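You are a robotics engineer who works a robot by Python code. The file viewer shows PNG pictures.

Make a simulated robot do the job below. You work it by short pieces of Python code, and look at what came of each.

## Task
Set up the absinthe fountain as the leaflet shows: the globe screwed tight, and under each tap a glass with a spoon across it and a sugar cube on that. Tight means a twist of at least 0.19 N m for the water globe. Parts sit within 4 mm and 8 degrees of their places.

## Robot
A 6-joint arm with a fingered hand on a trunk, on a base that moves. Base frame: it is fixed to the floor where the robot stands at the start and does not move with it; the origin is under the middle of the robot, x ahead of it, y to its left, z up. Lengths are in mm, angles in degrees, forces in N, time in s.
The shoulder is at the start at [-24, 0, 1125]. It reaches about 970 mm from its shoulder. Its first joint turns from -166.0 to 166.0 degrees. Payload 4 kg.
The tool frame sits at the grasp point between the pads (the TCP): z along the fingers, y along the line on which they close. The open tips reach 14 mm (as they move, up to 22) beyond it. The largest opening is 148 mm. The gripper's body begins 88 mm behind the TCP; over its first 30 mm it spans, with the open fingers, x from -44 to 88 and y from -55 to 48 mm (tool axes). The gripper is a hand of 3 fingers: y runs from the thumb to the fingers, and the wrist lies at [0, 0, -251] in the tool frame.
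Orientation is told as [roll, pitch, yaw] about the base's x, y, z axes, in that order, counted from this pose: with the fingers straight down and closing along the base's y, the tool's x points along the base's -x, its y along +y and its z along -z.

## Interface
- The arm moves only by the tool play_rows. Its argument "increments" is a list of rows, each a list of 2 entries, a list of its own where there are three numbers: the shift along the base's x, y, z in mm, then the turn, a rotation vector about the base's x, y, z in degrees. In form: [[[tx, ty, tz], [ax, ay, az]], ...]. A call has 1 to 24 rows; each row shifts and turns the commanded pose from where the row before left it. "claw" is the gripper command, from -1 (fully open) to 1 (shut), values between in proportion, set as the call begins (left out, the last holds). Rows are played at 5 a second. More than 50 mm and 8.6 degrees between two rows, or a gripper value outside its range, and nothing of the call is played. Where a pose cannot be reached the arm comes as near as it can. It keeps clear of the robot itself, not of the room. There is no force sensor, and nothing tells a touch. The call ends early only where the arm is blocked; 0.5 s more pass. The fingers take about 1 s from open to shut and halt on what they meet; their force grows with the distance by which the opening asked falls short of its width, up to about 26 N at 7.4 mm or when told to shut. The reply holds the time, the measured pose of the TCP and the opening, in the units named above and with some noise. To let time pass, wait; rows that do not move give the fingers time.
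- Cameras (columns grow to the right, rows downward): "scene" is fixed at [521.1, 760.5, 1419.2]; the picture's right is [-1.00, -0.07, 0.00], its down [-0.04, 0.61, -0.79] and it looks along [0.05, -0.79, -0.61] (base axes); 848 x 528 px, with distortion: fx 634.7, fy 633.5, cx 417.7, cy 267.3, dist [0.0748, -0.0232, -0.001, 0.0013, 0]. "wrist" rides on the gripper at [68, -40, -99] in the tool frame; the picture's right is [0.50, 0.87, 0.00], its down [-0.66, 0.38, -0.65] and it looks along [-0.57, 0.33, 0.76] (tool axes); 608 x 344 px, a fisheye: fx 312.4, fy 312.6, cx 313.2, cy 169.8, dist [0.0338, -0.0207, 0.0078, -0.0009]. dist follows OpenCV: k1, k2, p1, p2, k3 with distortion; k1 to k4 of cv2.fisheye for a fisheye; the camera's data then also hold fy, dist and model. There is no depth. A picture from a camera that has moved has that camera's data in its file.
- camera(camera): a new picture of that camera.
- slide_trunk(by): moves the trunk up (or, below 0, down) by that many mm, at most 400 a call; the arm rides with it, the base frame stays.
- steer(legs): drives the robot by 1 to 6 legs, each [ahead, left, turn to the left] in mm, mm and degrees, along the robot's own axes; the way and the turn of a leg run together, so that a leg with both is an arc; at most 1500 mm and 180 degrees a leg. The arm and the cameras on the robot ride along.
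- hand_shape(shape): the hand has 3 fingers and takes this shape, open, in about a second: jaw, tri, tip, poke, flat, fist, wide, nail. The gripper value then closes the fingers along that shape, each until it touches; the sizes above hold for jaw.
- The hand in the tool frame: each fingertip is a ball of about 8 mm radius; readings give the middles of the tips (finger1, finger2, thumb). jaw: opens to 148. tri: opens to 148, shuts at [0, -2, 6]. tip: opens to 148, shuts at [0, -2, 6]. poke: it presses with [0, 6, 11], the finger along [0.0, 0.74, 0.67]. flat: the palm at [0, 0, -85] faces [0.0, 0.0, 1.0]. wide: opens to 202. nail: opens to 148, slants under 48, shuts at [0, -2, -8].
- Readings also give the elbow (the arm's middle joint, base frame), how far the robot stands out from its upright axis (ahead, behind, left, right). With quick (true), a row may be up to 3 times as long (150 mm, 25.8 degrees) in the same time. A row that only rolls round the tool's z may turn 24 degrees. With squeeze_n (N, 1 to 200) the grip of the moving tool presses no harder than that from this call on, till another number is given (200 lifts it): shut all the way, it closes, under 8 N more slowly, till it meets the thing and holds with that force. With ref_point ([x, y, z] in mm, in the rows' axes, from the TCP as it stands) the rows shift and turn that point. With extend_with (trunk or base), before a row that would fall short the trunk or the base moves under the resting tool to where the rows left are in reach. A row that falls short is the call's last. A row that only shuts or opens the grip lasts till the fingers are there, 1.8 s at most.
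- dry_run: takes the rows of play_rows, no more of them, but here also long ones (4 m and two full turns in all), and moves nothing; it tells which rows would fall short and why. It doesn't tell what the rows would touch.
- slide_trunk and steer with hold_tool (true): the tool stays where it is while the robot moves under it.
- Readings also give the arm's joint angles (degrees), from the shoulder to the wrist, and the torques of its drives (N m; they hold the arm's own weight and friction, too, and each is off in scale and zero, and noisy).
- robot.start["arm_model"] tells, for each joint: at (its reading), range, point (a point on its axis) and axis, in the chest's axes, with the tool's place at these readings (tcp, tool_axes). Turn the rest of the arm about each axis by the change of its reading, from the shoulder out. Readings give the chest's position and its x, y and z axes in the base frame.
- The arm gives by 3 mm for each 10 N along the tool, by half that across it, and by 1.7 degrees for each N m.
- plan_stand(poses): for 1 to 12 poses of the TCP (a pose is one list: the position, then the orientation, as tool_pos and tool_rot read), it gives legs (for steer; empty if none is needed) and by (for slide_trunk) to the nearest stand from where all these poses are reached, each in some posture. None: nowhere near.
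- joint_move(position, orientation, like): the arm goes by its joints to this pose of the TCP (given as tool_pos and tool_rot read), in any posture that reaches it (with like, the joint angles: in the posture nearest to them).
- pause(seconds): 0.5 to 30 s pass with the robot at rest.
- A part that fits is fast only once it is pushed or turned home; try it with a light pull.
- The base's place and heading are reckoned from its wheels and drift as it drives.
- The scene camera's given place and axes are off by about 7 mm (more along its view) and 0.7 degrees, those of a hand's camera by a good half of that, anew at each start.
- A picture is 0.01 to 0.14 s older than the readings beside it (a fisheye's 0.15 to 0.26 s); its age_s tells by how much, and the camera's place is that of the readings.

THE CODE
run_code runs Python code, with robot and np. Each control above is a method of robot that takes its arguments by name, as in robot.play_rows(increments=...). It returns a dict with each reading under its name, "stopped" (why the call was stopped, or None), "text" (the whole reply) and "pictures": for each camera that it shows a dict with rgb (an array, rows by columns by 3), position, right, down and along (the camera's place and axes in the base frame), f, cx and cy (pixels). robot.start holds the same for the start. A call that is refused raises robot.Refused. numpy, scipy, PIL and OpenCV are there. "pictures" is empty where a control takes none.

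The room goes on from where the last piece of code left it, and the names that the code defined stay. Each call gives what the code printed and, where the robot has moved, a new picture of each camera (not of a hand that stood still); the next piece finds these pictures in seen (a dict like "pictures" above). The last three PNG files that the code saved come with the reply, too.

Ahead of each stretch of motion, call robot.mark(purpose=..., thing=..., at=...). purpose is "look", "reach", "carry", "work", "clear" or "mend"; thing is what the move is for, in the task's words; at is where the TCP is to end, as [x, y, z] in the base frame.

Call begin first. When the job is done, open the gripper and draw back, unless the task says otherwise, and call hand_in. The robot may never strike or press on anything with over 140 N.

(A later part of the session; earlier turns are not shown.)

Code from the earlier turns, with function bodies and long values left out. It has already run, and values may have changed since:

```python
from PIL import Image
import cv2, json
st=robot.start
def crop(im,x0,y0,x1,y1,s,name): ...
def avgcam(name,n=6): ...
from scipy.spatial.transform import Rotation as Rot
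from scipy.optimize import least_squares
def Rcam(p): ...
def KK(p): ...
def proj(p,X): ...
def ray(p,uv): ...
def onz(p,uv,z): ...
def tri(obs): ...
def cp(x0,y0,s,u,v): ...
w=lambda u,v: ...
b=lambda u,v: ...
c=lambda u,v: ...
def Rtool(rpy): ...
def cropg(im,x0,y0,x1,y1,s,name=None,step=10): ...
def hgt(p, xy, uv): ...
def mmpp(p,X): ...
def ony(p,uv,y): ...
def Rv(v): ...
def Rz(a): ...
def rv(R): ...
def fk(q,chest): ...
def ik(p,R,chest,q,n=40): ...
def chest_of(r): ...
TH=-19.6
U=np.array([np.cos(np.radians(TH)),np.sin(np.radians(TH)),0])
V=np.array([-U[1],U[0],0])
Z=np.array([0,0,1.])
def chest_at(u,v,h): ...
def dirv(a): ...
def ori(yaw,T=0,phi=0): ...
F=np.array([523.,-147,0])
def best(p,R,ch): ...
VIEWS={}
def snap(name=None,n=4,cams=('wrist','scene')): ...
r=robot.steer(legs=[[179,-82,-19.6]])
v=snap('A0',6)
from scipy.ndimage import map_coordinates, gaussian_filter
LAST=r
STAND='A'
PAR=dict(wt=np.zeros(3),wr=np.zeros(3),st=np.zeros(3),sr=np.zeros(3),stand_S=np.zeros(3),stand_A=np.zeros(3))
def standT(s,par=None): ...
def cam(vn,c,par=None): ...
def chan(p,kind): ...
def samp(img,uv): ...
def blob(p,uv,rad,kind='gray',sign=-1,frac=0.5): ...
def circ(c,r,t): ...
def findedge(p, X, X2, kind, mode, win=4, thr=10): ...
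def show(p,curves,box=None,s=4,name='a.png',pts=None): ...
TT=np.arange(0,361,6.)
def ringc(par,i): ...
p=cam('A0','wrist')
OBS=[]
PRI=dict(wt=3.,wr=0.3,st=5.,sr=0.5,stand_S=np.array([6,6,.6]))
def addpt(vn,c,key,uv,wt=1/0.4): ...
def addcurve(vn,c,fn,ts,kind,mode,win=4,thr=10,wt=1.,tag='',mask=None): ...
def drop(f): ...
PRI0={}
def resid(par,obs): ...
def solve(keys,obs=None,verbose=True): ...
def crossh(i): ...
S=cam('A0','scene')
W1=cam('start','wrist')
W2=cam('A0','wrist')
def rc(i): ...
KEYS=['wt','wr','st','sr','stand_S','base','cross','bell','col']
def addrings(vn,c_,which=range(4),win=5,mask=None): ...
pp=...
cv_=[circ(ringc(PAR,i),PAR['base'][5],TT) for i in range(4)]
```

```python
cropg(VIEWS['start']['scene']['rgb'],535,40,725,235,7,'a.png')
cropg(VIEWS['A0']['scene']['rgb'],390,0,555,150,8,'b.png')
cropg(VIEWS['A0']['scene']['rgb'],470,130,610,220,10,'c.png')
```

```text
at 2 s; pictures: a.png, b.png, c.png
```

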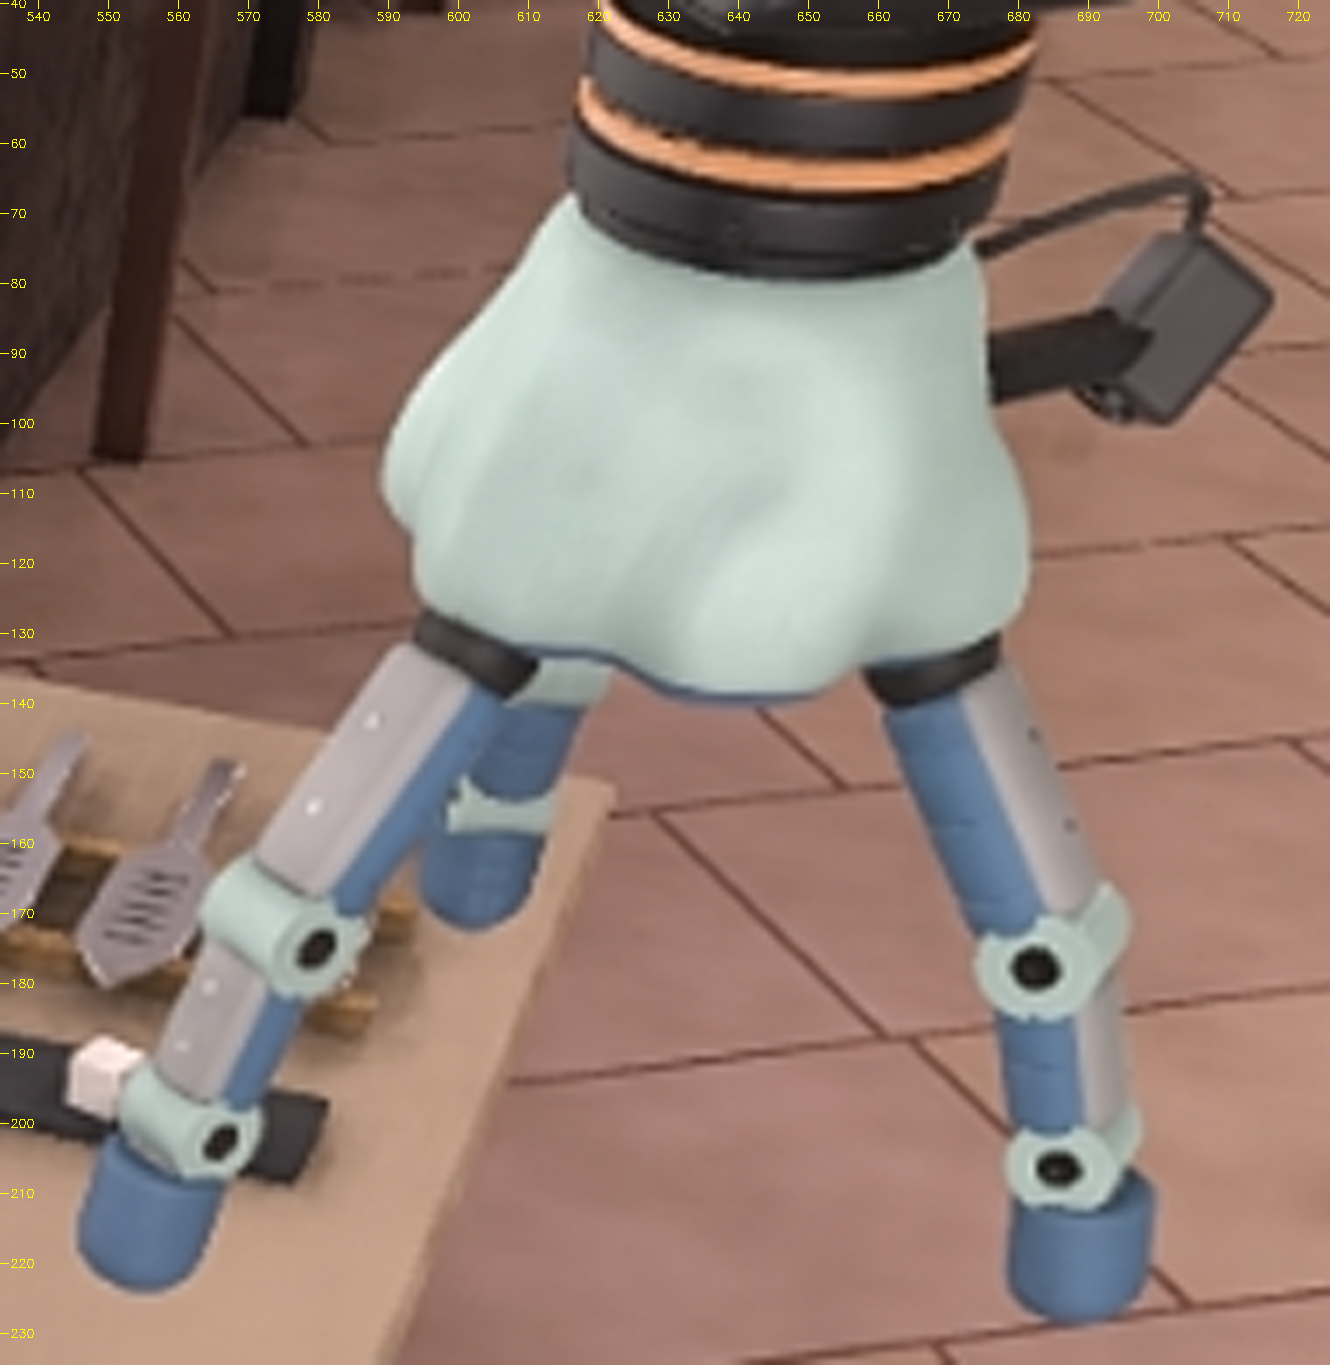

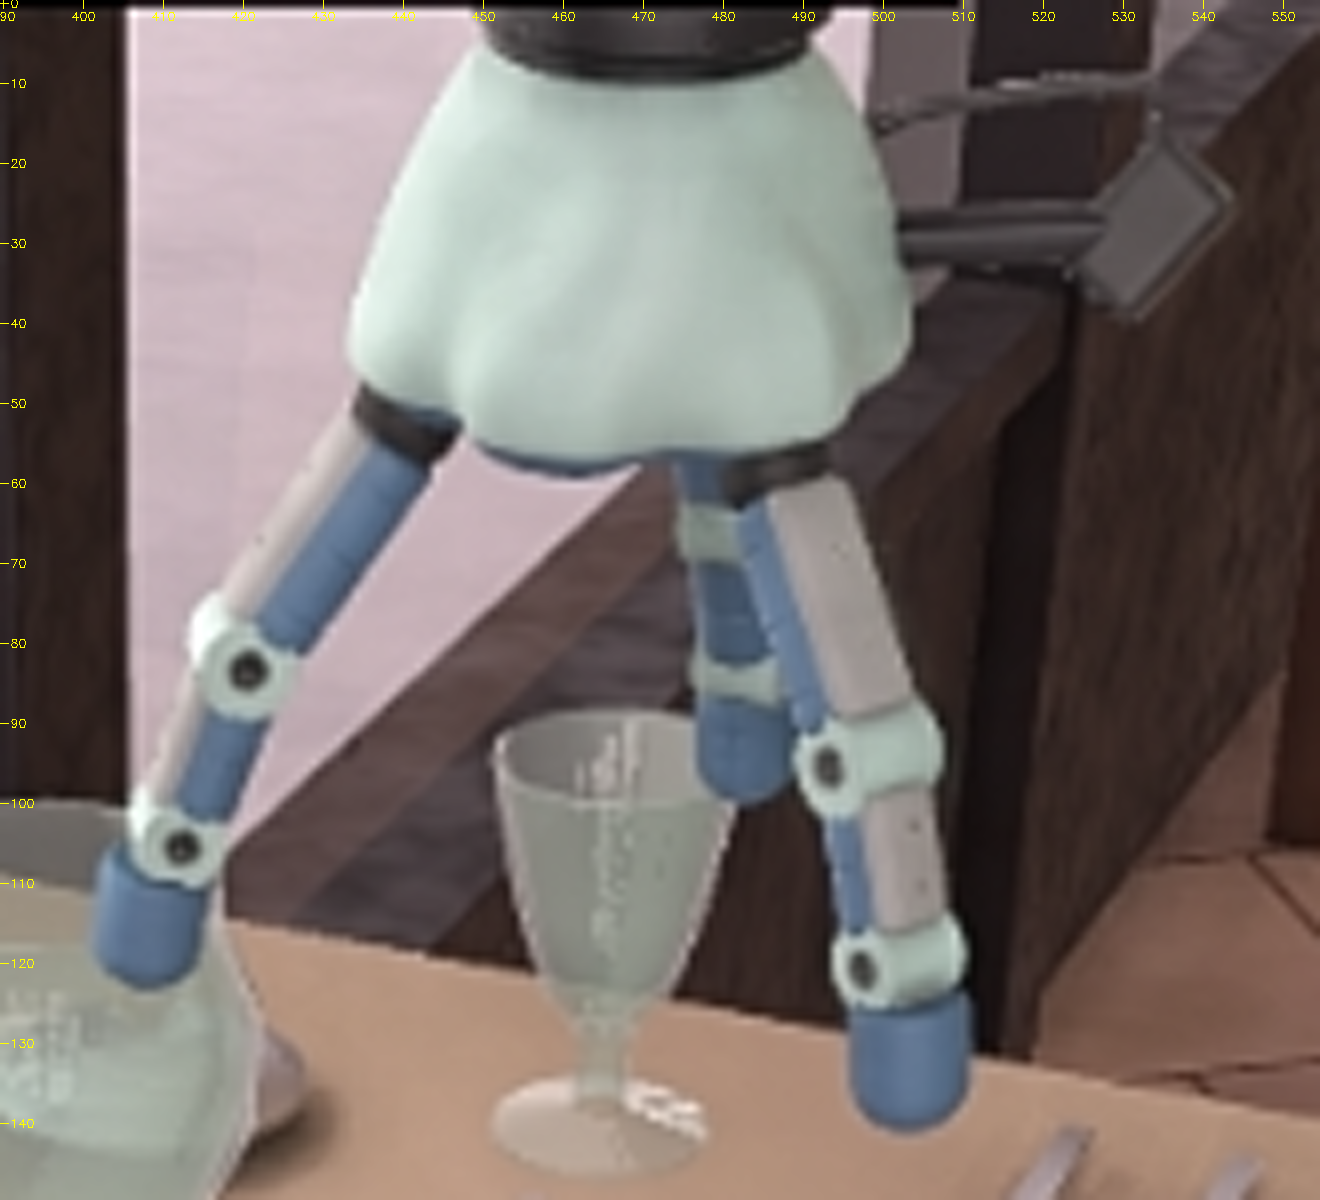

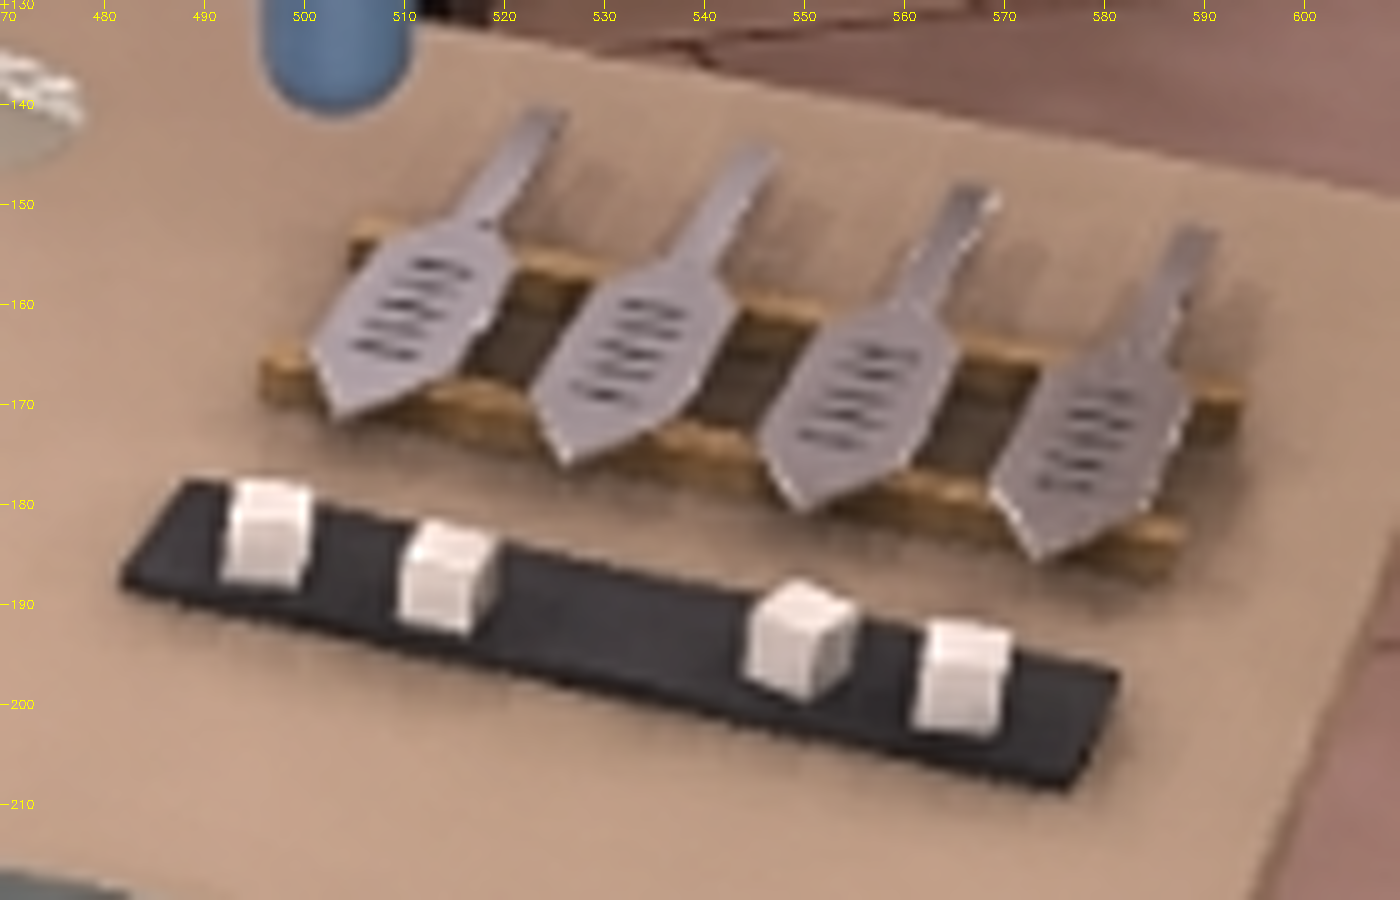

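```python
PAR['hub']=np.array([66.,-36,11,78,-9,9.5,12.,10.]) # r,z,t prox ; r,z,t dist ; thumb t's
def toolT(vn,par=None):
    par=par or PAR; vv=VIEWS[vn]; P=vv['P'];R=vv['R']
    e=par.get('e_'+vn)
    if e is not None: P=P+e[:3]; R=Rv(e[3:])@R
    Rs,ts=standT(vv['stand'],par); return Rs@P+ts,Rs@R
FT0=np.array(st['fingertips'])
def hubf(vn,fi,j,side):
    def hub(par):
        h=par['hub']; a=np.degrees(np.arctan2(FT0[fi,1],FT0[fi,0])); t=h[3*j+2] if fi<2 else h[6+j]
        x=dirv(a)*h[3*j]+dirv(a+90)*t*side+Z*h[3*j+1]; P,R=toolT(vn,par); return (R@x+P)[None]
    return hub
a7=lambda u,v:cp(535,40,7,u,v); a8=lambda u,v:cp(390,0,8,u,v)
for vn,c_,fi,j,side,uv,rad in [('start','scene',0,0,1,a7(1036,968),5),('start','scene',0,1,1,a7(1058,1168),4.3),('start','scene',1,0,-1,a7(317,948),4.3),('start','scene',1,1,-1,a7(220,1142),3.7),
  ('A0','scene',0,0,1,a8(828,766),3.3),('A0','scene',0,1,1,a8(861,969),2.8),('A0','scene',1,0,-1,a8(247,671),3.8),('A0','scene',1,1,-1,a8(181,847),3.3),
  ('A0','wrist',0,0,-1,w(1600,431),17),('A0','wrist',0,1,-1,w(1533,225),11),('A0','wrist',2,0,1,w(333,428),None),('A0','wrist',2,1,1,w(375,221),11)]:
    u2=blob(cam(vn,c_),uv,rad,frac=.45) if rad and c_=='scene' else uv
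    addpt(vn,c_,hubf(vn,fi,j,side),u2,1/0.4 if c_=='scene' else 1/1.2)
KEYS+=['hub']; solve(KEYS)
def sph(p,cn,r):
    d=cn-p['position']; d/=np.linalg.norm(d); a=np.cross(d,[.1,.2,1]);a/=np.linalg.norm(a);b_=np.cross(d,a);t=np.radians(TT)
    return cn+r*(np.outer(np.cos(t),a)+np.outer(np.sin(t),b_))
for vn,c_,nm in [('start','scene','a.png'),('A0','scene','b.png'),('A0','wrist','c.png')]:
    P,R=toolT(vn); p=cam(vn,c_); show(p,[sph(p,R@t+P,8) for t in FT0],None,None,nm)
```

```text
wt [-3.08  1.33  0.35] +- [0.38 1.86 2.01]
wr [0.14 0.42 0.36] +- [0.13 0.14 0.14]
st [-2.18  1.18  1.34] +- [2.78 2.97 4.55]
sr [0.05 0.41 0.14] +- [0.08 0.16 0.12]
stand_S [-2.52  4.08 -0.1 ] +- [1.21 1.35 0.09]
base [ 518.19 -139.95   24.79  100.78  753.66   35.93] +- [0.59 0.54 0.19 0.54 3.53 0.21]
cross [653.64 114.66 753.07   1.54  45.38] +- [1.12 1.49 3.53 0.32 0.31]
bell [ 808.54 -193.    787.93] +- [1.87 1.33 3.5 ]
col [ 740.69 -537.5   855.68] +- [2.29 3.33 3.54]
hub [ 66.52 -43.58   7.93  78.38 -11.41   7.57   7.86   6.82] +- [0.46 2.69 0.6  0.5  2.75 0.58 0.89 0.85]
rms [('A0w', 'hub', 0.59), ('A0w', 'hub', 0.67), ('A0w', 'hub', 0.94), ('A0w', 'hub', 0.69)]
at 2 s; pictures: a.png, b.png, c.png
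```

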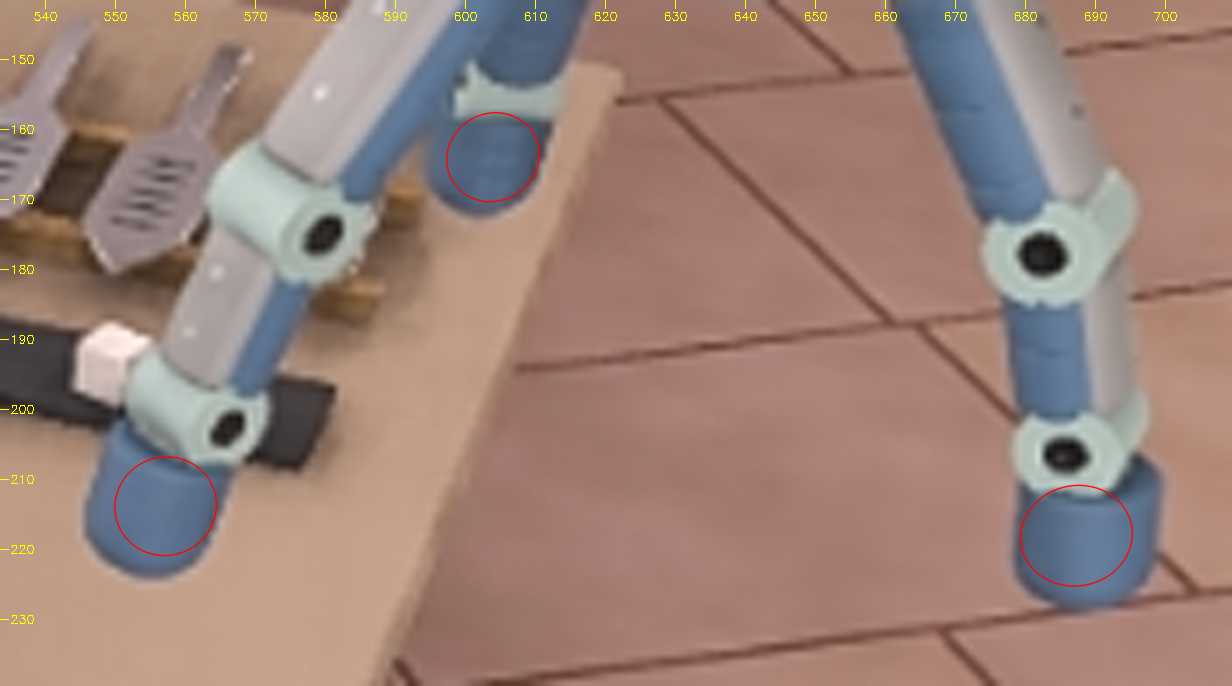

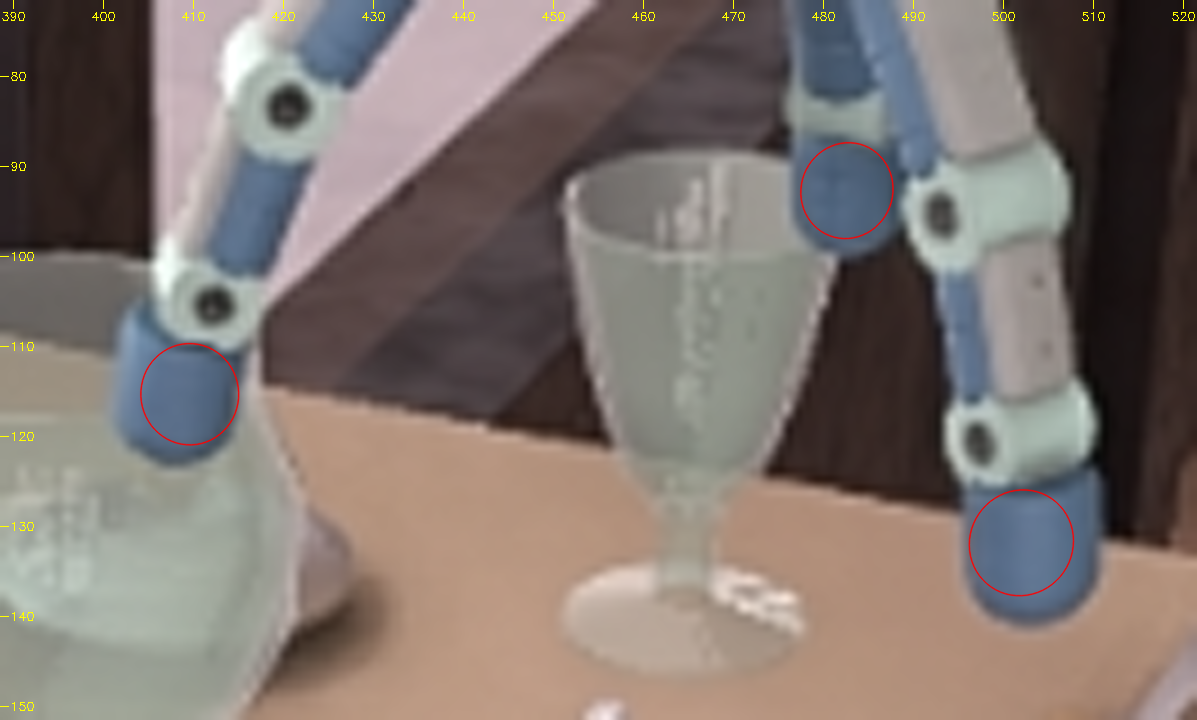

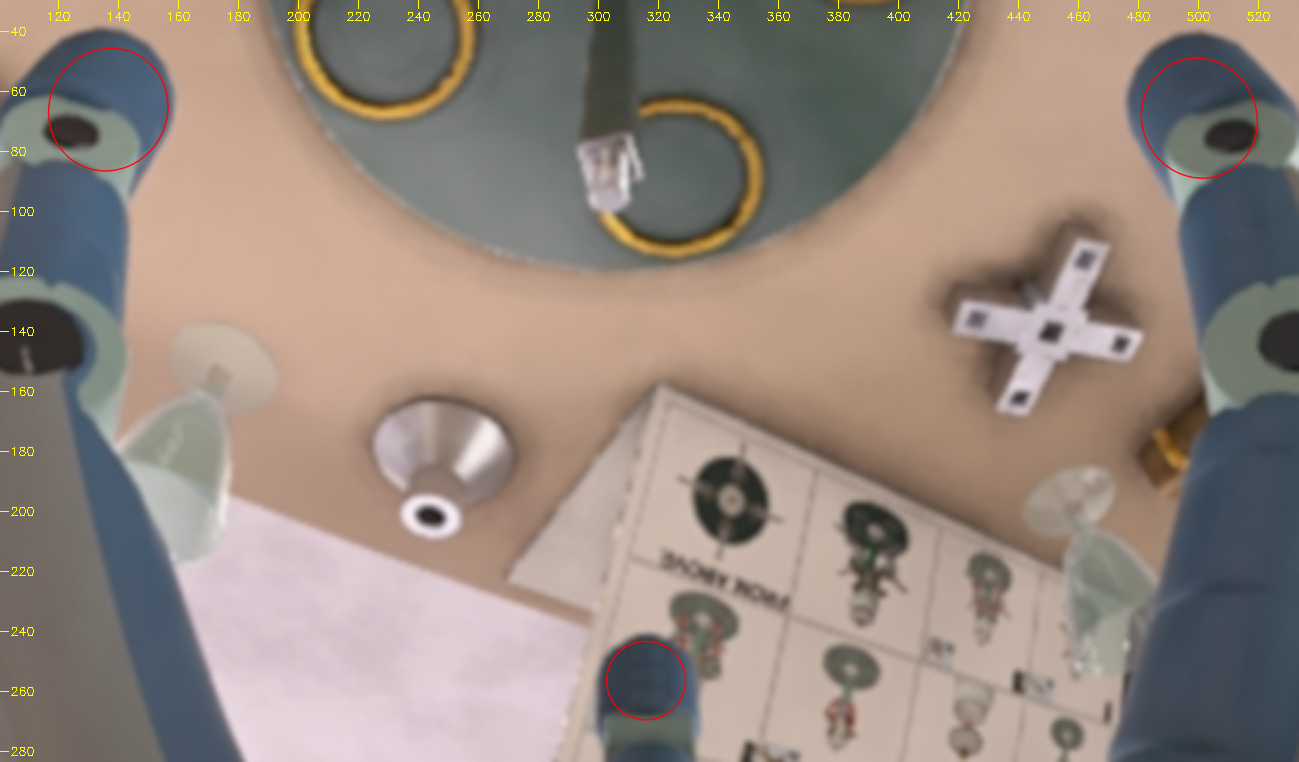

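```python
from scipy.spatial.transform import Slerp
F=np.array([518.2,-140,0]); ZT=730.
CMD=[np.array(LAST['tool_pos']),Rtool(LAST['tool_rot'])]; CMD=[np.array([507.5,-133.5,1033.0]),ori(-19.6)]
OPEN=148.
CAMT=np.array([68.,-40,-99])
def handpts(wd):
    r=8+wd/2; f=wd/148; L=[]
    for a in (30,150,270):
        d=dirv(a); J=[d*36-Z*86,d*(42+24.5*f)+Z*(-36-7.6*f),d*(r+8-11.6*f)+Z*(-9.5-2*f),d*(r+2.2)+Z*6]
        for k in range(3):
            for t in np.linspace(0,1,5)[1:]: L.append([*(J[k]*(1-t)+J[k+1]*t),11 if k<2 else 10.2])
    for a in range(0,360,30): L.append([*(dirv(a)*36-Z*99),14]); L.append([*(dirv(a)*28-Z*122),16])
    L.append([0,0,-100,15])
    for z in (-145,-170,-195,-220): L.append([0,0,z,38])
    d=dirv(-30.5); L+= [[*(d*88-Z*106),17],[*(d*96-Z*118),17],[*(d*62-Z*112),10]]
    return np.array(L)
def sd_rev(X,c,prof):
    prof=np.array(prof,float); q=np.c_[np.hypot(X[:,0]-c[0],X[:,1]-c[1]),X[:,2]-c[2]]
    P=np.vstack([[0,prof[0,1]],prof,[0,prof[-1,1]]]); d=np.full(len(X),1e9)
    for a,b_ in zip(P[:-1],P[1:]):
        e=b_-a
        if e@e<1e-9: continue
        t=np.clip((q-a)@e/(e@e),0,1); d=np.minimum(d,np.linalg.norm(q-a-t[:,None]*e,axis=1))
    ins=(q[:,1]>prof[0,1])&(q[:,1]<prof[-1,1])&(q[:,0]<np.interp(q[:,1],prof[:,1],prof[:,0]))
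    return np.where(ins,-d,d)
def sd_box(X,c,R,h):
    q=np.abs((X-c)@R)-h; return np.linalg.norm(np.maximum(q,0),axis=1)+np.minimum(q.max(1),0)
GLASS=[(33,0),(33,2),(7,7),(7,26),(17,36),(28,62),(39,116)]
GLOBE=[(15,0),(15,34),(38,46),(54,68),(60,95),(56,125),(48,142),(49,152)]
BELL=[(37,0),(37,3),(17,36),(17,58)]; COL=[(16,0),(21,60),(16,120)]; LID=[(49,0),(49,6),(25,20),(10,26),(10,44)]
ENV={}
def rev(name,c,prof): ENV[name]=(sd_rev,np.array(c,float),prof)
def box(name,c,R,h): ENV[name]=(sd_box,np.array(c,float),np.array(R),np.array(h,float))
S=cam('A0','scene')
box('table',638*U+38*V+Z*(ZT-20),Rz(TH),[303,572,20])
rev('base',[*F[:2],ZT],[(150,0),(150,24)]); rev('rod',[*F[:2],750],[(8.5,0),(8.5,193),(4,193.1),(4,214)])
gl={'A':onz(S,(328.5,206),ZT+2),'B':onz(S,(464.6,140.5),ZT+2),'C':onz(S,c(982,458),ZT+2),'D':onz(S,c(230,450),ZT+2)}
for k,g in gl.items(): rev('glass'+k,[g[0],g[1],ZT],GLASS)
GP=onz(S,(395.6,170),ZT+16); rev('globe',[GP[0],GP[1],ZT+4],GLOBE); rev('stand',[GP[0],GP[1],ZT],[(41,0),(41,16)])
rev('col',[*PAR['col'][:2],ZT],COL); LP=onz(S,(408,135),ZT+8); rev('lid',[LP[0],LP[1],ZT],LID); rev('bell',[*PAR['bell'][:2],ZT],BELL)
l0=onz(S,(323,283),ZT); l1=onz(S,(142,479),ZT); l2=tri([(S,(222,122)),(cam('start','wrist'),w(147,933))])[0]
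e1=(l1-l0)/np.linalg.norm(l1-l0); e2=l2-l0; e2-=e1*(e1@e2); Lh=np.linalg.norm(e2); e2/=Lh
box('leaflet',(l0+l1)/2+e2*Lh/2,np.c_[e1,e2,np.cross(e1,e2)],[np.linalg.norm(l1-l0)/2+3,Lh/2+3,3])
print(gl,GP,LP,l0,l1,l2,Lh)
def interp(wps,step=42,dang=7.5,rnd=40,ease=True):
    # wps: list of (P,R); returns dense, corner-rounded rows of poses
    P=[CMD[0]]+[np.array(a,float) for a,_ in wps]; Q=Rot.from_matrix([CMD[1]]+[b_ for _,b_ in wps])
    seg=[max(np.linalg.norm(P[i+1]-P[i])/step,np.degrees((Q[i+1]*Q[i].inv()).magnitude())/dang,1e-3) for i in range(len(P)-1)]
    T=np.r_[0,np.cumsum(seg)]; sl=Slerp(T,Q); P=np.array(P)
    def at(t):
        t=min(max(t,0),T[-1]); p=np.array([np.interp(t,T,P[:,k]) for k in range(3)])
        for i in range(1,len(T)-1):
            h=min(rnd/step,seg[i-1]/2,seg[i]/2)
            if abs(t-T[i])<h:
                a=P[i]+(P[i-1]-P[i])*h/seg[i-1]; b_=P[i]+(P[i+1]-P[i])*h/seg[i]; s=(t-T[i]+h)/(2*h)
                p=a*(1-s)**2+2*s*(1-s)*P[i]+b_*s*s
        return p,sl(t).as_matrix()
    if ease and T[-1]>0.3:
        n=int(np.ceil(T[-1]+1.0)); wgt=np.ones(n); wgt[0]=.55; wgt[-1]=.45
        ts=np.cumsum(wgt)/wgt.sum()*T[-1]
    else:
        n=int(np.ceil(T[-1]-1e-6)); ts=np.arange(1,n+1)/n*T[-1]
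    return [at(t) for t in ts]
def torows(poses,start=None):
    p,R=start or CMD; rows=[]
    for P,Q in poses: rows.append([[float(x) for x in P-p],[float(x) for x in rv(Q@R.T)]]); p,R=P,Q
    return rows
def check(poses,wd=None,held=None,skip=(),q=None,ch=None,top=5,wd0=None,quiet=False):
    ch=ch or chest_of(LAST); q=np.array(LAST['joint angles'] if q is None else q,float); res={}; qs=[q]; emax=0
    wd=OPEN if wd is None else wd; wd0=OPEN if wd0 is None else wd0
    Rs,ts=standT(STAND)
    for i,(P,R) in enumerate(poses):
        q,e=ik(P,R,ch,q); qs.append(q); emax=max(emax,e)
        w_=wd0+np.clip(wd-wd0,-25*(i+.5),25*(i+.5)); H=handpts(w_)
        if held is not None: H=np.vstack([H,held])
        X=H[:,:3]@R.T+P; rad=H[:,3]; pts=fk(q,ch)[2]
        A=np.array([pts[3]+(pts[5]-pts[3])*t for t in np.linspace(0,1,9)]+[pts[1]+(pts[3]-pts[1])*t for t in np.linspace(.2,1,6)])
        X=np.vstack([X,A])@Rs.T+ts; rad=np.r_[rad,np.full(len(A),55.)]
        for k,o in ENV.items():
            if k in skip: continue
            d=o[0](X,*o[1:])-rad; j=d.argmin()
            if k not in res or d[j]<res[k][0]: res[k]=(round(float(d[j]),1),i,int(j))
    qs=np.array(qs)
    if not quiet:
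        print('n',len(poses),'ikerr',round(emax,1),'qend',qs[-1].round(0),'maxdq',np.abs(np.diff(qs,axis=0)).max(0).round(0),'min|J6|',np.abs(qs[:,5]).min().round(0))
        print('  clear',sorted(res.items(),key=lambda kv:kv[1][0])[:top])
    return qs,emax,res
def play(poses,wd=None,sq=None,hold=0,quiet=False):
    global LAST,OPEN
    rows=torows(poses)+[[[0,0,0],[0,0,0]]]*hold; poses=list(poses)+[poses[-1] if len(poses) else tuple(CMD)]*hold
    nch=int(np.ceil(len(rows)/24)); 
    for k in range(nch):
        kw={}
        if wd is not None: kw['claw']=float(np.clip(1-wd/74,-1,1)); OPEN=wd
        if sq is not None: kw['squeeze_n']=sq
        r=robot.play_rows(increments=rows[24*k:24*k+24],**kw); LAST=r
        CMD[:]=poses[min(24*k+23,len(poses)-1)]
        if r['stopped'] or 'short' in r['text']:
            print('STOPPED',r['stopped'],r['text']); CMD[:]=[np.array(r['tool_pos']),Rtool(r['tool_rot'])]; return r
    if not quiet: rep()
    return r
def rep():
    r=LAST; print('t',r['clock'],'pos',r['tool_pos'],'err',np.array(r['tool_pos'])-CMD[0],rv(Rtool(r['tool_rot'])@CMD[1].T),'w',r['width'],'q',r['joint angles'],'\n   tq',r['joint torques'],'tips',r['fingertips'])
def look(name,n=4):
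    v=snap(name,n); v['stand']=STAND; v['P']=np.array(LAST['tool_pos']); v['R']=Rtool(LAST['tool_rot']); v['cmd']=tuple(CMD); v['last']={k:x for k,x in LAST.items() if k!='pictures'}
    print(name,'cam in tool',v['R'].T@(v['wrist']['position']-v['P']),'in cmd',CMD[1].T@(v['wrist']['position']-CMD[0]))
    return v
Rb=ori(-20,31,250); pin=np.array([0,13,6.])
Pb=np.array([*PAR['bell'][:2],PAR['bell'][2]-8])-Rb@pin
ps=interp([([700,-190,985],ori(-20,18,250)),(Pb+Z*75,Rb)],rnd=100)
check(ps,60); check(ps+[(Pb,Rb)],60); print(robot.dry_run(increments=torows(ps+[(Pb,Rb)]))['text'])
```

```text
{'A': array([ 770.37, -330.42,  732.  ]), 'B': array([ 495.21, -646.03,  732.  ]), 'C': array([532.83, 191.59, 732.  ]), 'D': array([788.5 , 203.39, 732.  ])} [ 645.15 -464.6   746.  ] [ 632.12 -654.67  738.  ] [737.3  -84.02 730.  ] [887.82 310.35 730.  ] [ 875.44 -129.3   999.87] 306.4500964703773
n 10 ikerr 0.0 qend [   0.   59.    0.   59.   37.   60. -111.] maxdq [3. 8. 0. 9. 6. 2. 7.] min|J6| 47.0
  clear [('glassA', (18.0, 9, 27)), ('bell', (38.6, 9, 35)), ('rod', (52.3, 1, 11)), ('leaflet', (57.7, 9, 11)), ('table', (87.3, 9, 35))]
n 11 ikerr 0.1 qend [   0.   67.    0.   55.   38.   57. -113.] maxdq [3. 8. 0. 9. 6. 3. 7.] min|J6| 47.0
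  clear [('glassA', (-5.5, 10, 54)), ('bell', (7.3, 10, 35)), ('table', (12.3, 10, 35)), ('rod', (52.3, 1, 11)), ('leaflet', (57.7, 9, 11))]
every row is in reach
fingertips at the last pose, as now bent (base frame): [[750.0, -146.0, 795.0], [884.0, -195.0, 794.0], [781.0, -269.0, 731.0]]
at 2 s; pictures: scene, wrist
```

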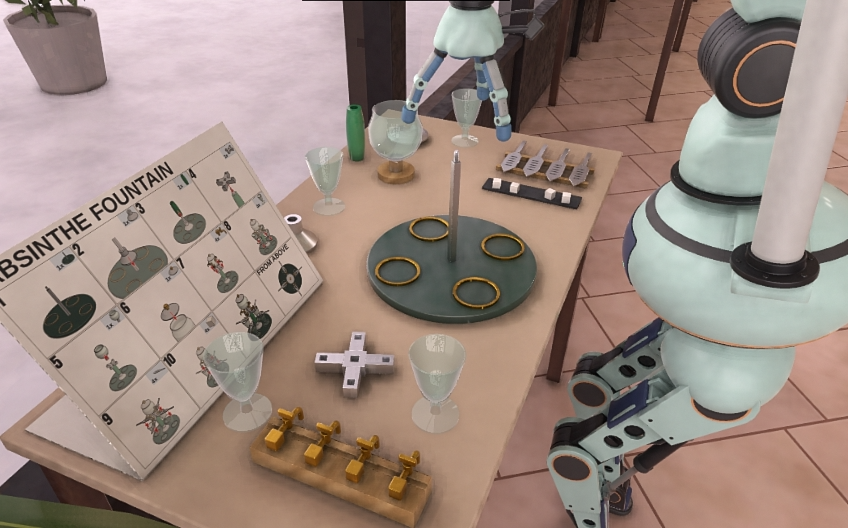

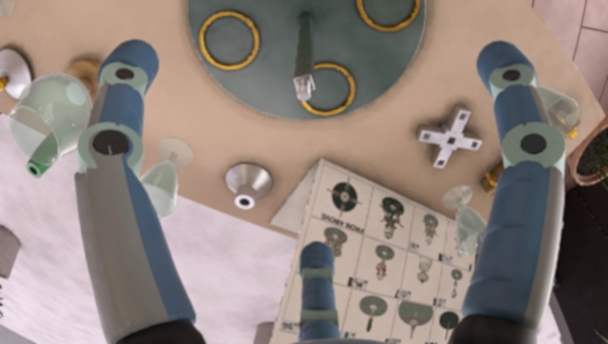

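```python
for phi in (170,185,200,215,280,295,310):
    Rb=ori(phi-270,31,phi); Pb=np.array([*PAR['bell'][:2],PAR['bell'][2]-8])-Rb@pin
    ps=interp([([700,-190,985],ori(-20+(phi-250)*.6,18,phi)),(Pb+Z*75,Rb)],rnd=100)
    print(phi); check(ps+[(Pb+Z*40,Rb),(Pb,Rb)],60,skip=('table','bell','rod'),top=3)
```

```text
170
n 15 ikerr 0.3 qend [ -12.   52.    0.   94. -147.    5.  148.] maxdq [ 1.  5.  0.  3. 57.  5. 57.] min|J6| 3.0
  clear [('leaflet', (20.7, 12, 3)), ('glassA', (50.0, 14, 15)), ('base', (62.2, 14, 27))]
185
n 13 ikerr 0.2 qend [  -8.   52.    0.   93.  106.    8. -121.] maxdq [ 2.  6.  0.  3. 23.  5. 23.] min|J6| 8.0
  clear [('leaflet', (27.2, 11, 3)), ('glassA', (48.0, 12, 14)), ('base', (65.7, 12, 27))]
200
n 12 ikerr 0.1 qend [  -5.   54.    0.   89.   76.   17. -107.] maxdq [ 2.  6.  0.  4. 13.  4.  9.] min|J6| 17.0
  clear [('glassA', (32.3, 11, 48)), ('leaflet', (34.8, 9, 11)), ('base', (75.3, 11, 27))]
215
n 12 ikerr 0.0 qend [  -2.   56.    0.   82.   61.   28. -106.] maxdq [3. 6. 0. 5. 8. 2. 5.] min|J6| 28.0
  clear [('glassA', (14.5, 11, 50)), ('leaflet', (39.1, 9, 11)), ('base', (76.9, 11, 65))]
280
n 13 ikerr 106.7 qend [  -1.   89.    0.    7.   26.   92. -122.] maxdq [ 3. 14.  0. 24.  5. 11.  9.] min|J6| 47.0
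  clear [('glassA', (-16.8, 12, 65)), ('leaflet', (48.8, 8, 23)), ('globe', (100.5, 12, 66))]
295
n 13 ikerr 52.6 qend [  -3.   78.    0.   30.   21.   86. -138.] maxdq [ 3. 13.  0. 21.  4. 10. 10.] min|J6| 47.0
  clear [('glassA', (-16.8, 12, 65)), ('leaflet', (42.9, 8, 23)), ('base', (107.2, 12, 11))]
310
n 13 ikerr 78.1 qend [  -5.   79.    0.   27.   15.   92. -148.] maxdq [ 3. 11.  0. 18.  4.  9. 11.] min|J6| 47.0
  clear [('glassA', (-6.6, 12, 65)), ('leaflet', (37.1, 9, 15)), ('base', (112.6, 12, 11))]
at 2 s; pictures: none, as the robot has not moved
```

```python
phi=205; Rb=ori(phi-270,31,phi); Pb=np.array([*PAR['bell'][:2],PAR['bell'][2]-8])-Rb@pin
ps=interp([([715,-185,975],ori(-50,20,phi)),(Pb+Z*60,Rb)],rnd=100)
check(ps,60)
robot.mark(purpose='reach',thing='bell foot',at=Pb.tolist())
play(ps,60); v=look('A1')
p=cam('A1','wrist'); show(p,[circ(PAR['bell'],17,TT),circ(PAR['bell'],10,TT),circ([*PAR['bell'][:2],ZT],37,TT)],[0,0,608,344],3)
```

```text
n 11 ikerr 0.0 qend [ -4.  47.   0.  89.  60.  22. -95.] maxdq [ 2.  5.  0.  4. 10.  3.  7.] min|J6| 22.0
  clear [('bell', (27.5, 10, 35)), ('leaflet', (36.6, 9, 11)), ('rod', (55.9, 1, 11)), ('glassA', (59.3, 10, 27)), ('table', (72.3, 10, 35))]
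t 4.7 pos [794.9, -200.5, 839.6] err [-0.74 -1.48  1.23] [0.05 0.13 0.1 ] w 58.9 q [-3.7, 47.0, 0.0, 89.5, 59.8, 22.5, -94.7] 
   tq [-0.2, -21.6, -0.32, -6.54, 0.17, 0.06, -0.09] tips [[33.0, 19.0, 6.5], [-33.1, 19.1, 5.8], [-0.1, -38.2, 6.4]]
A1 cam in tool [ 66.89 -40.16 -97.55] in cmd [ 65.6  -40.51 -99.5 ]
at 5 s; pictures: scene, wrist, a.png
```

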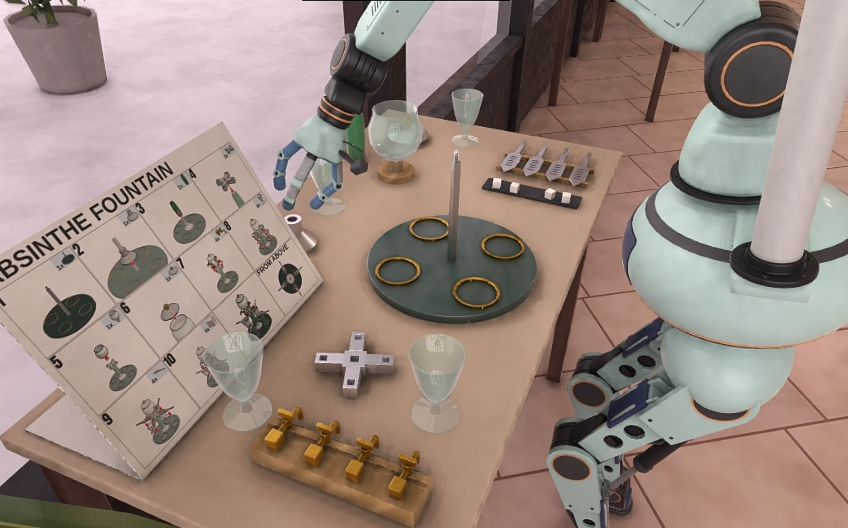

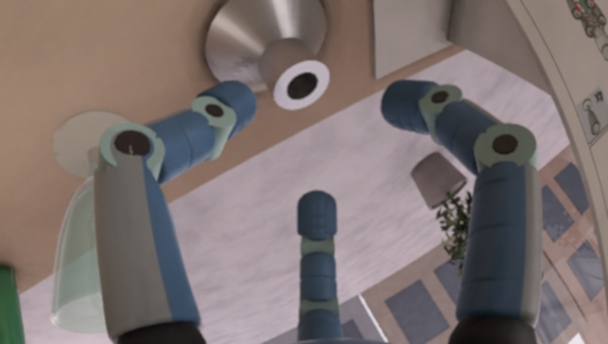

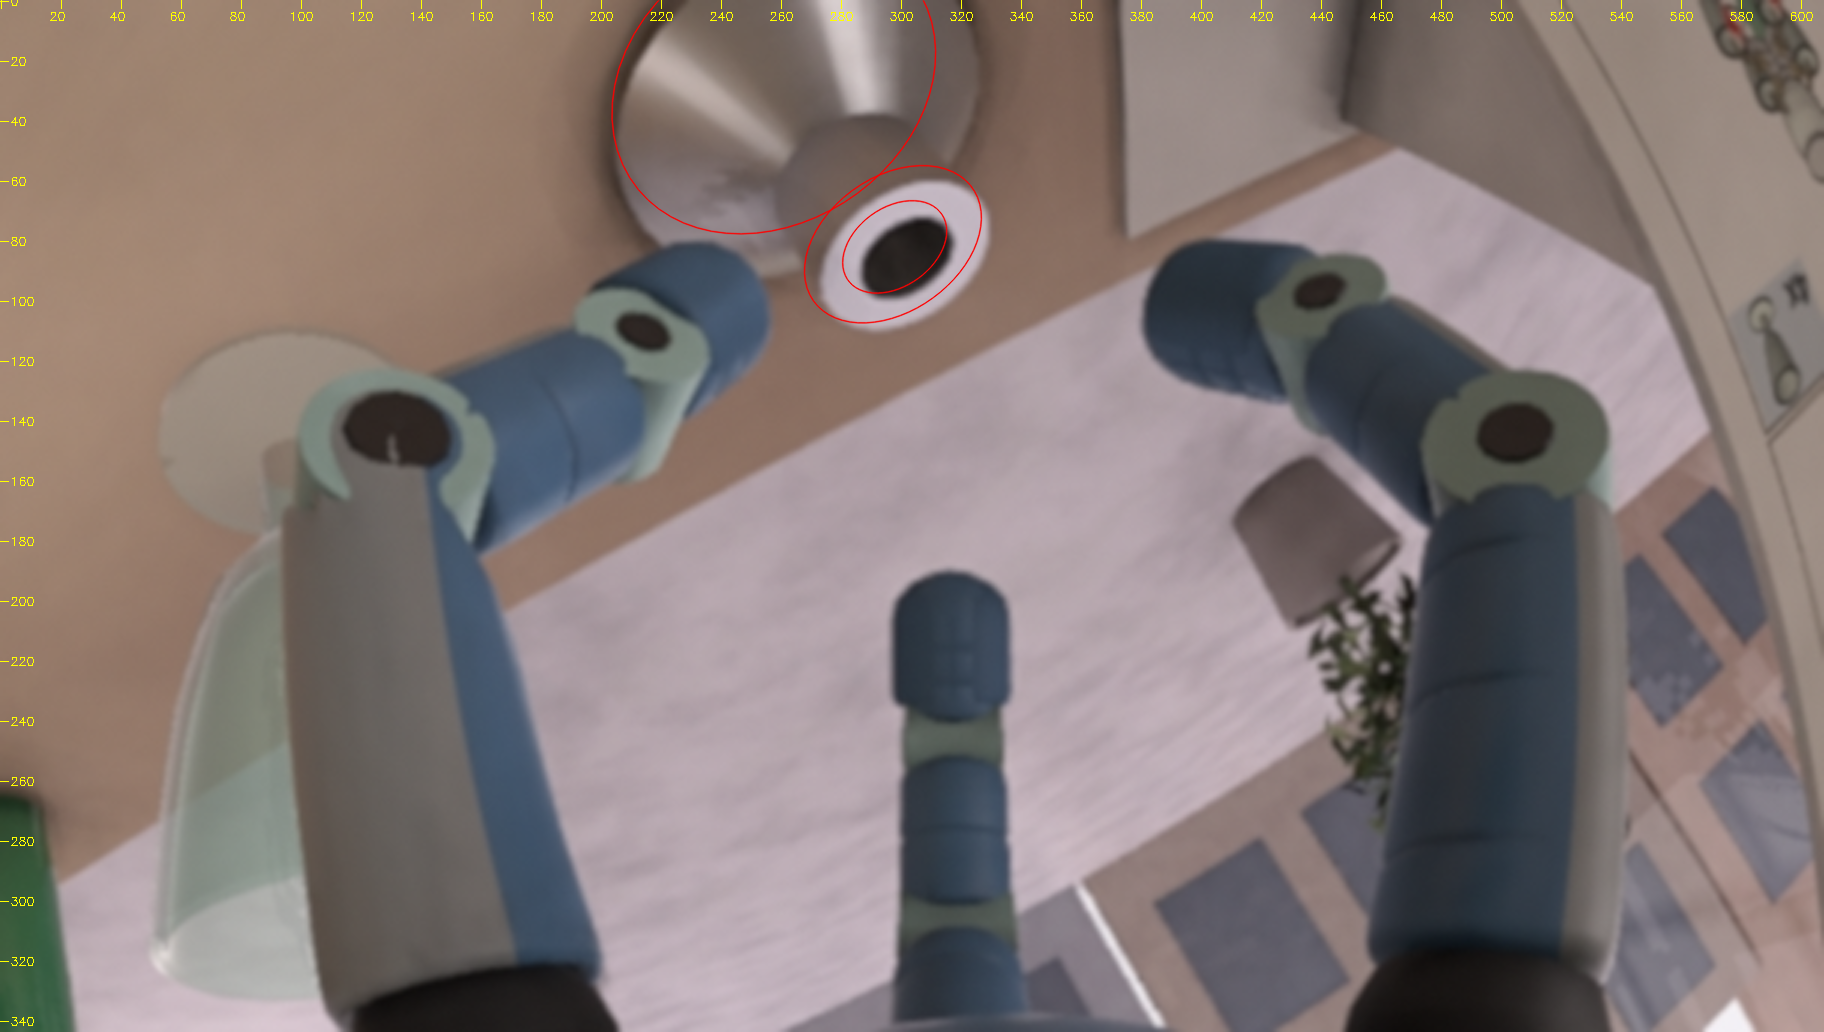

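```python
print(LAST['pictures']['wrist']['position'],v['wrist']['allpos'],seen['wrist']['position'],LAST['chest position'],LAST['trunk travel left (down, up)'],LAST['robot x, y, heading'])
p=cam('A1','wrist')
PAR['bellr']=np.array([16.,9])
addpt('A1','wrist','bell',w(907,257),1.)
solve(['bell'],[o for o in OBS if o[6]=='bell'])
drop(lambda o:o[0]=='A1')
PAR['e_A1']=np.zeros(6); PRI['e_A1']=np.array([.5,.5,.5,.1,.1,.1])
pa=addcurve('A1','wrist',lambda par,t:circ(par['bell'],par['bellr'][0],t),np.arange(0,360,15),'blue',0,5,4,1.,'bellout')
pb=addcurve('A1','wrist',lambda par,t:circ(par['bell'],par['bellr'][1],t),np.arange(0,360,20),'gray',0,5,8,1.,'bellin')
KEYS+=['bellr','e_A1']; solve(KEYS)
p=cam('A1','wrist'); B=PAR['bell']
show(p,[circ(B,PAR['bellr'][0],TT),circ(B,PAR['bellr'][1],TT),circ(B-Z*20,PAR['bellr'][0],TT),circ(B-Z*48,37,TT)],[190,0,350,120],8,'a.png',np.vstack([pa,pb]))
show(cam('A1','scene'),[circ(B,PAR['bellr'][0],TT),circ(B,PAR['bellr'][1],TT),circ(B-Z*20,PAR['bellr'][0],TT),circ(B-Z*48,37,TT),circ(B-Z*54,37,TT)],[255,100,385,270],8,'b.png')
```

```text
Traceback (most recent call last):
  File "code16", line 2, in <module>
    print(LAST['pictures']['wrist']['position'],v['wrist']['allpos'],seen['wrist']['position'],LAST['chest position'],LAST['trunk travel left (down, up)'],LAST['robot x, y, heading'])
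          ~~~~~~~~~~~~~~~~^^^^^^^^^
KeyError: 'wrist'
at 5 s; pictures: none, as the robot has not moved
```

```python
print(v['wrist']['allpos'],seen['wrist']['position'],LAST['chest position'],LAST['trunk travel left (down, up)'],LAST['robot x, y, heading'])
p=cam('A1','wrist')
PAR['bellr']=np.array([16.,9])
addpt('A1','wrist','bell',w(907,257),1.)
solve(['bell'],[o for o in OBS if o[6]=='bell'])
drop(lambda o:o[0]=='A1')
PAR['e_A1']=np.zeros(6); PRI['e_A1']=np.array([.5,.5,.5,.1,.1,.1])
pa=addcurve('A1','wrist',lambda par,t:circ(par['bell'],par['bellr'][0],t),np.arange(0,360,15),'blue',0,5,4,1.,'bellout')
pb=addcurve('A1','wrist',lambda par,t:circ(par['bell'],par['bellr'][1],t),np.arange(0,360,20),'gray',0,5,8,1.,'bellin')
KEYS+=['bellr','e_A1']; solve(KEYS)
p=cam('A1','wrist'); B=PAR['bell']
show(p,[circ(B,PAR['bellr'][0],TT),circ(B,PAR['bellr'][1],TT),circ(B-Z*20,PAR['bellr'][0],TT),circ(B-Z*48,37,TT)],[190,0,350,120],8,'a.png',np.vstack([pa,pb]))
show(cam('A1','scene'),[circ(B,PAR['bellr'][0],TT),circ(B,PAR['bellr'][1],TT),circ(B-Z*20,PAR['bellr'][0],TT),circ(B-Z*48,37,TT),circ(B-Z*54,37,TT)],[255,100,385,270],8,'b.png')
```

```text
[[ 690.  -175.9  902.8]
 [ 690.  -175.9  902.8]
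 [ 690.  -175.9  902.8]
 [ 690.  -175.9  902.8]] [ 690.  -175.9  902.8] [111.7, -90.4, 1129.2] [-275.0, 42.0] [163.4, -107.1, -19.6]
bell [ 808.92 -192.8   788.56] +- [0.74 0.51 0.74]
rms [('A1w', 'bell', 2.52)]
wt [-3.05  3.44 -2.6 ] +- [0.33 1.39 1.25]
wr [0.06 0.39 0.4 ] +- [0.12 0.1  0.1 ]
st [-2.32 -1.81 -0.79] +- [2.22 2.34 4.39]
sr [0.05 0.41 0.19] +- [0.08 0.13 0.1 ]
stand_S [-2.27  4.17 -0.1 ] +- [1.19 1.13 0.09]
base [ 518.42 -140.     24.74  100.77  757.47   35.93] +- [0.56 0.51 0.15 0.52 2.65 0.2 ]
cross [654.06 114.52 757.07   1.5   45.39] +- [0.93 1.49 2.51 0.29 0.31]
bell [ 809.01 -193.42  792.1 ] +- [1.83 0.7  2.39]
col [ 740.75 -538.19  859.39] +- [2.23 2.99 2.72]
hub [ 66.61 -47.36   8.16  78.44 -15.21   7.75   8.25   7.15] +- [0.44 1.75 0.58 0.49 1.81 0.57 0.81 0.77]
bellr [16.32  8.55] +- [0.3  0.21]
e_A1 [-0.25  0.09 -0.28 -0.    0.02  0.  ] +- [0.48 0.47 0.48 0.1  0.1  0.1 ]
rms [('A0w', 'hub', 0.52), ('A0w', 'hub', 0.79), ('A0w', 'hub', 0.88), ('A0w', 'hub', 0.73)]
at 5 s; pictures: a.png, b.png
```

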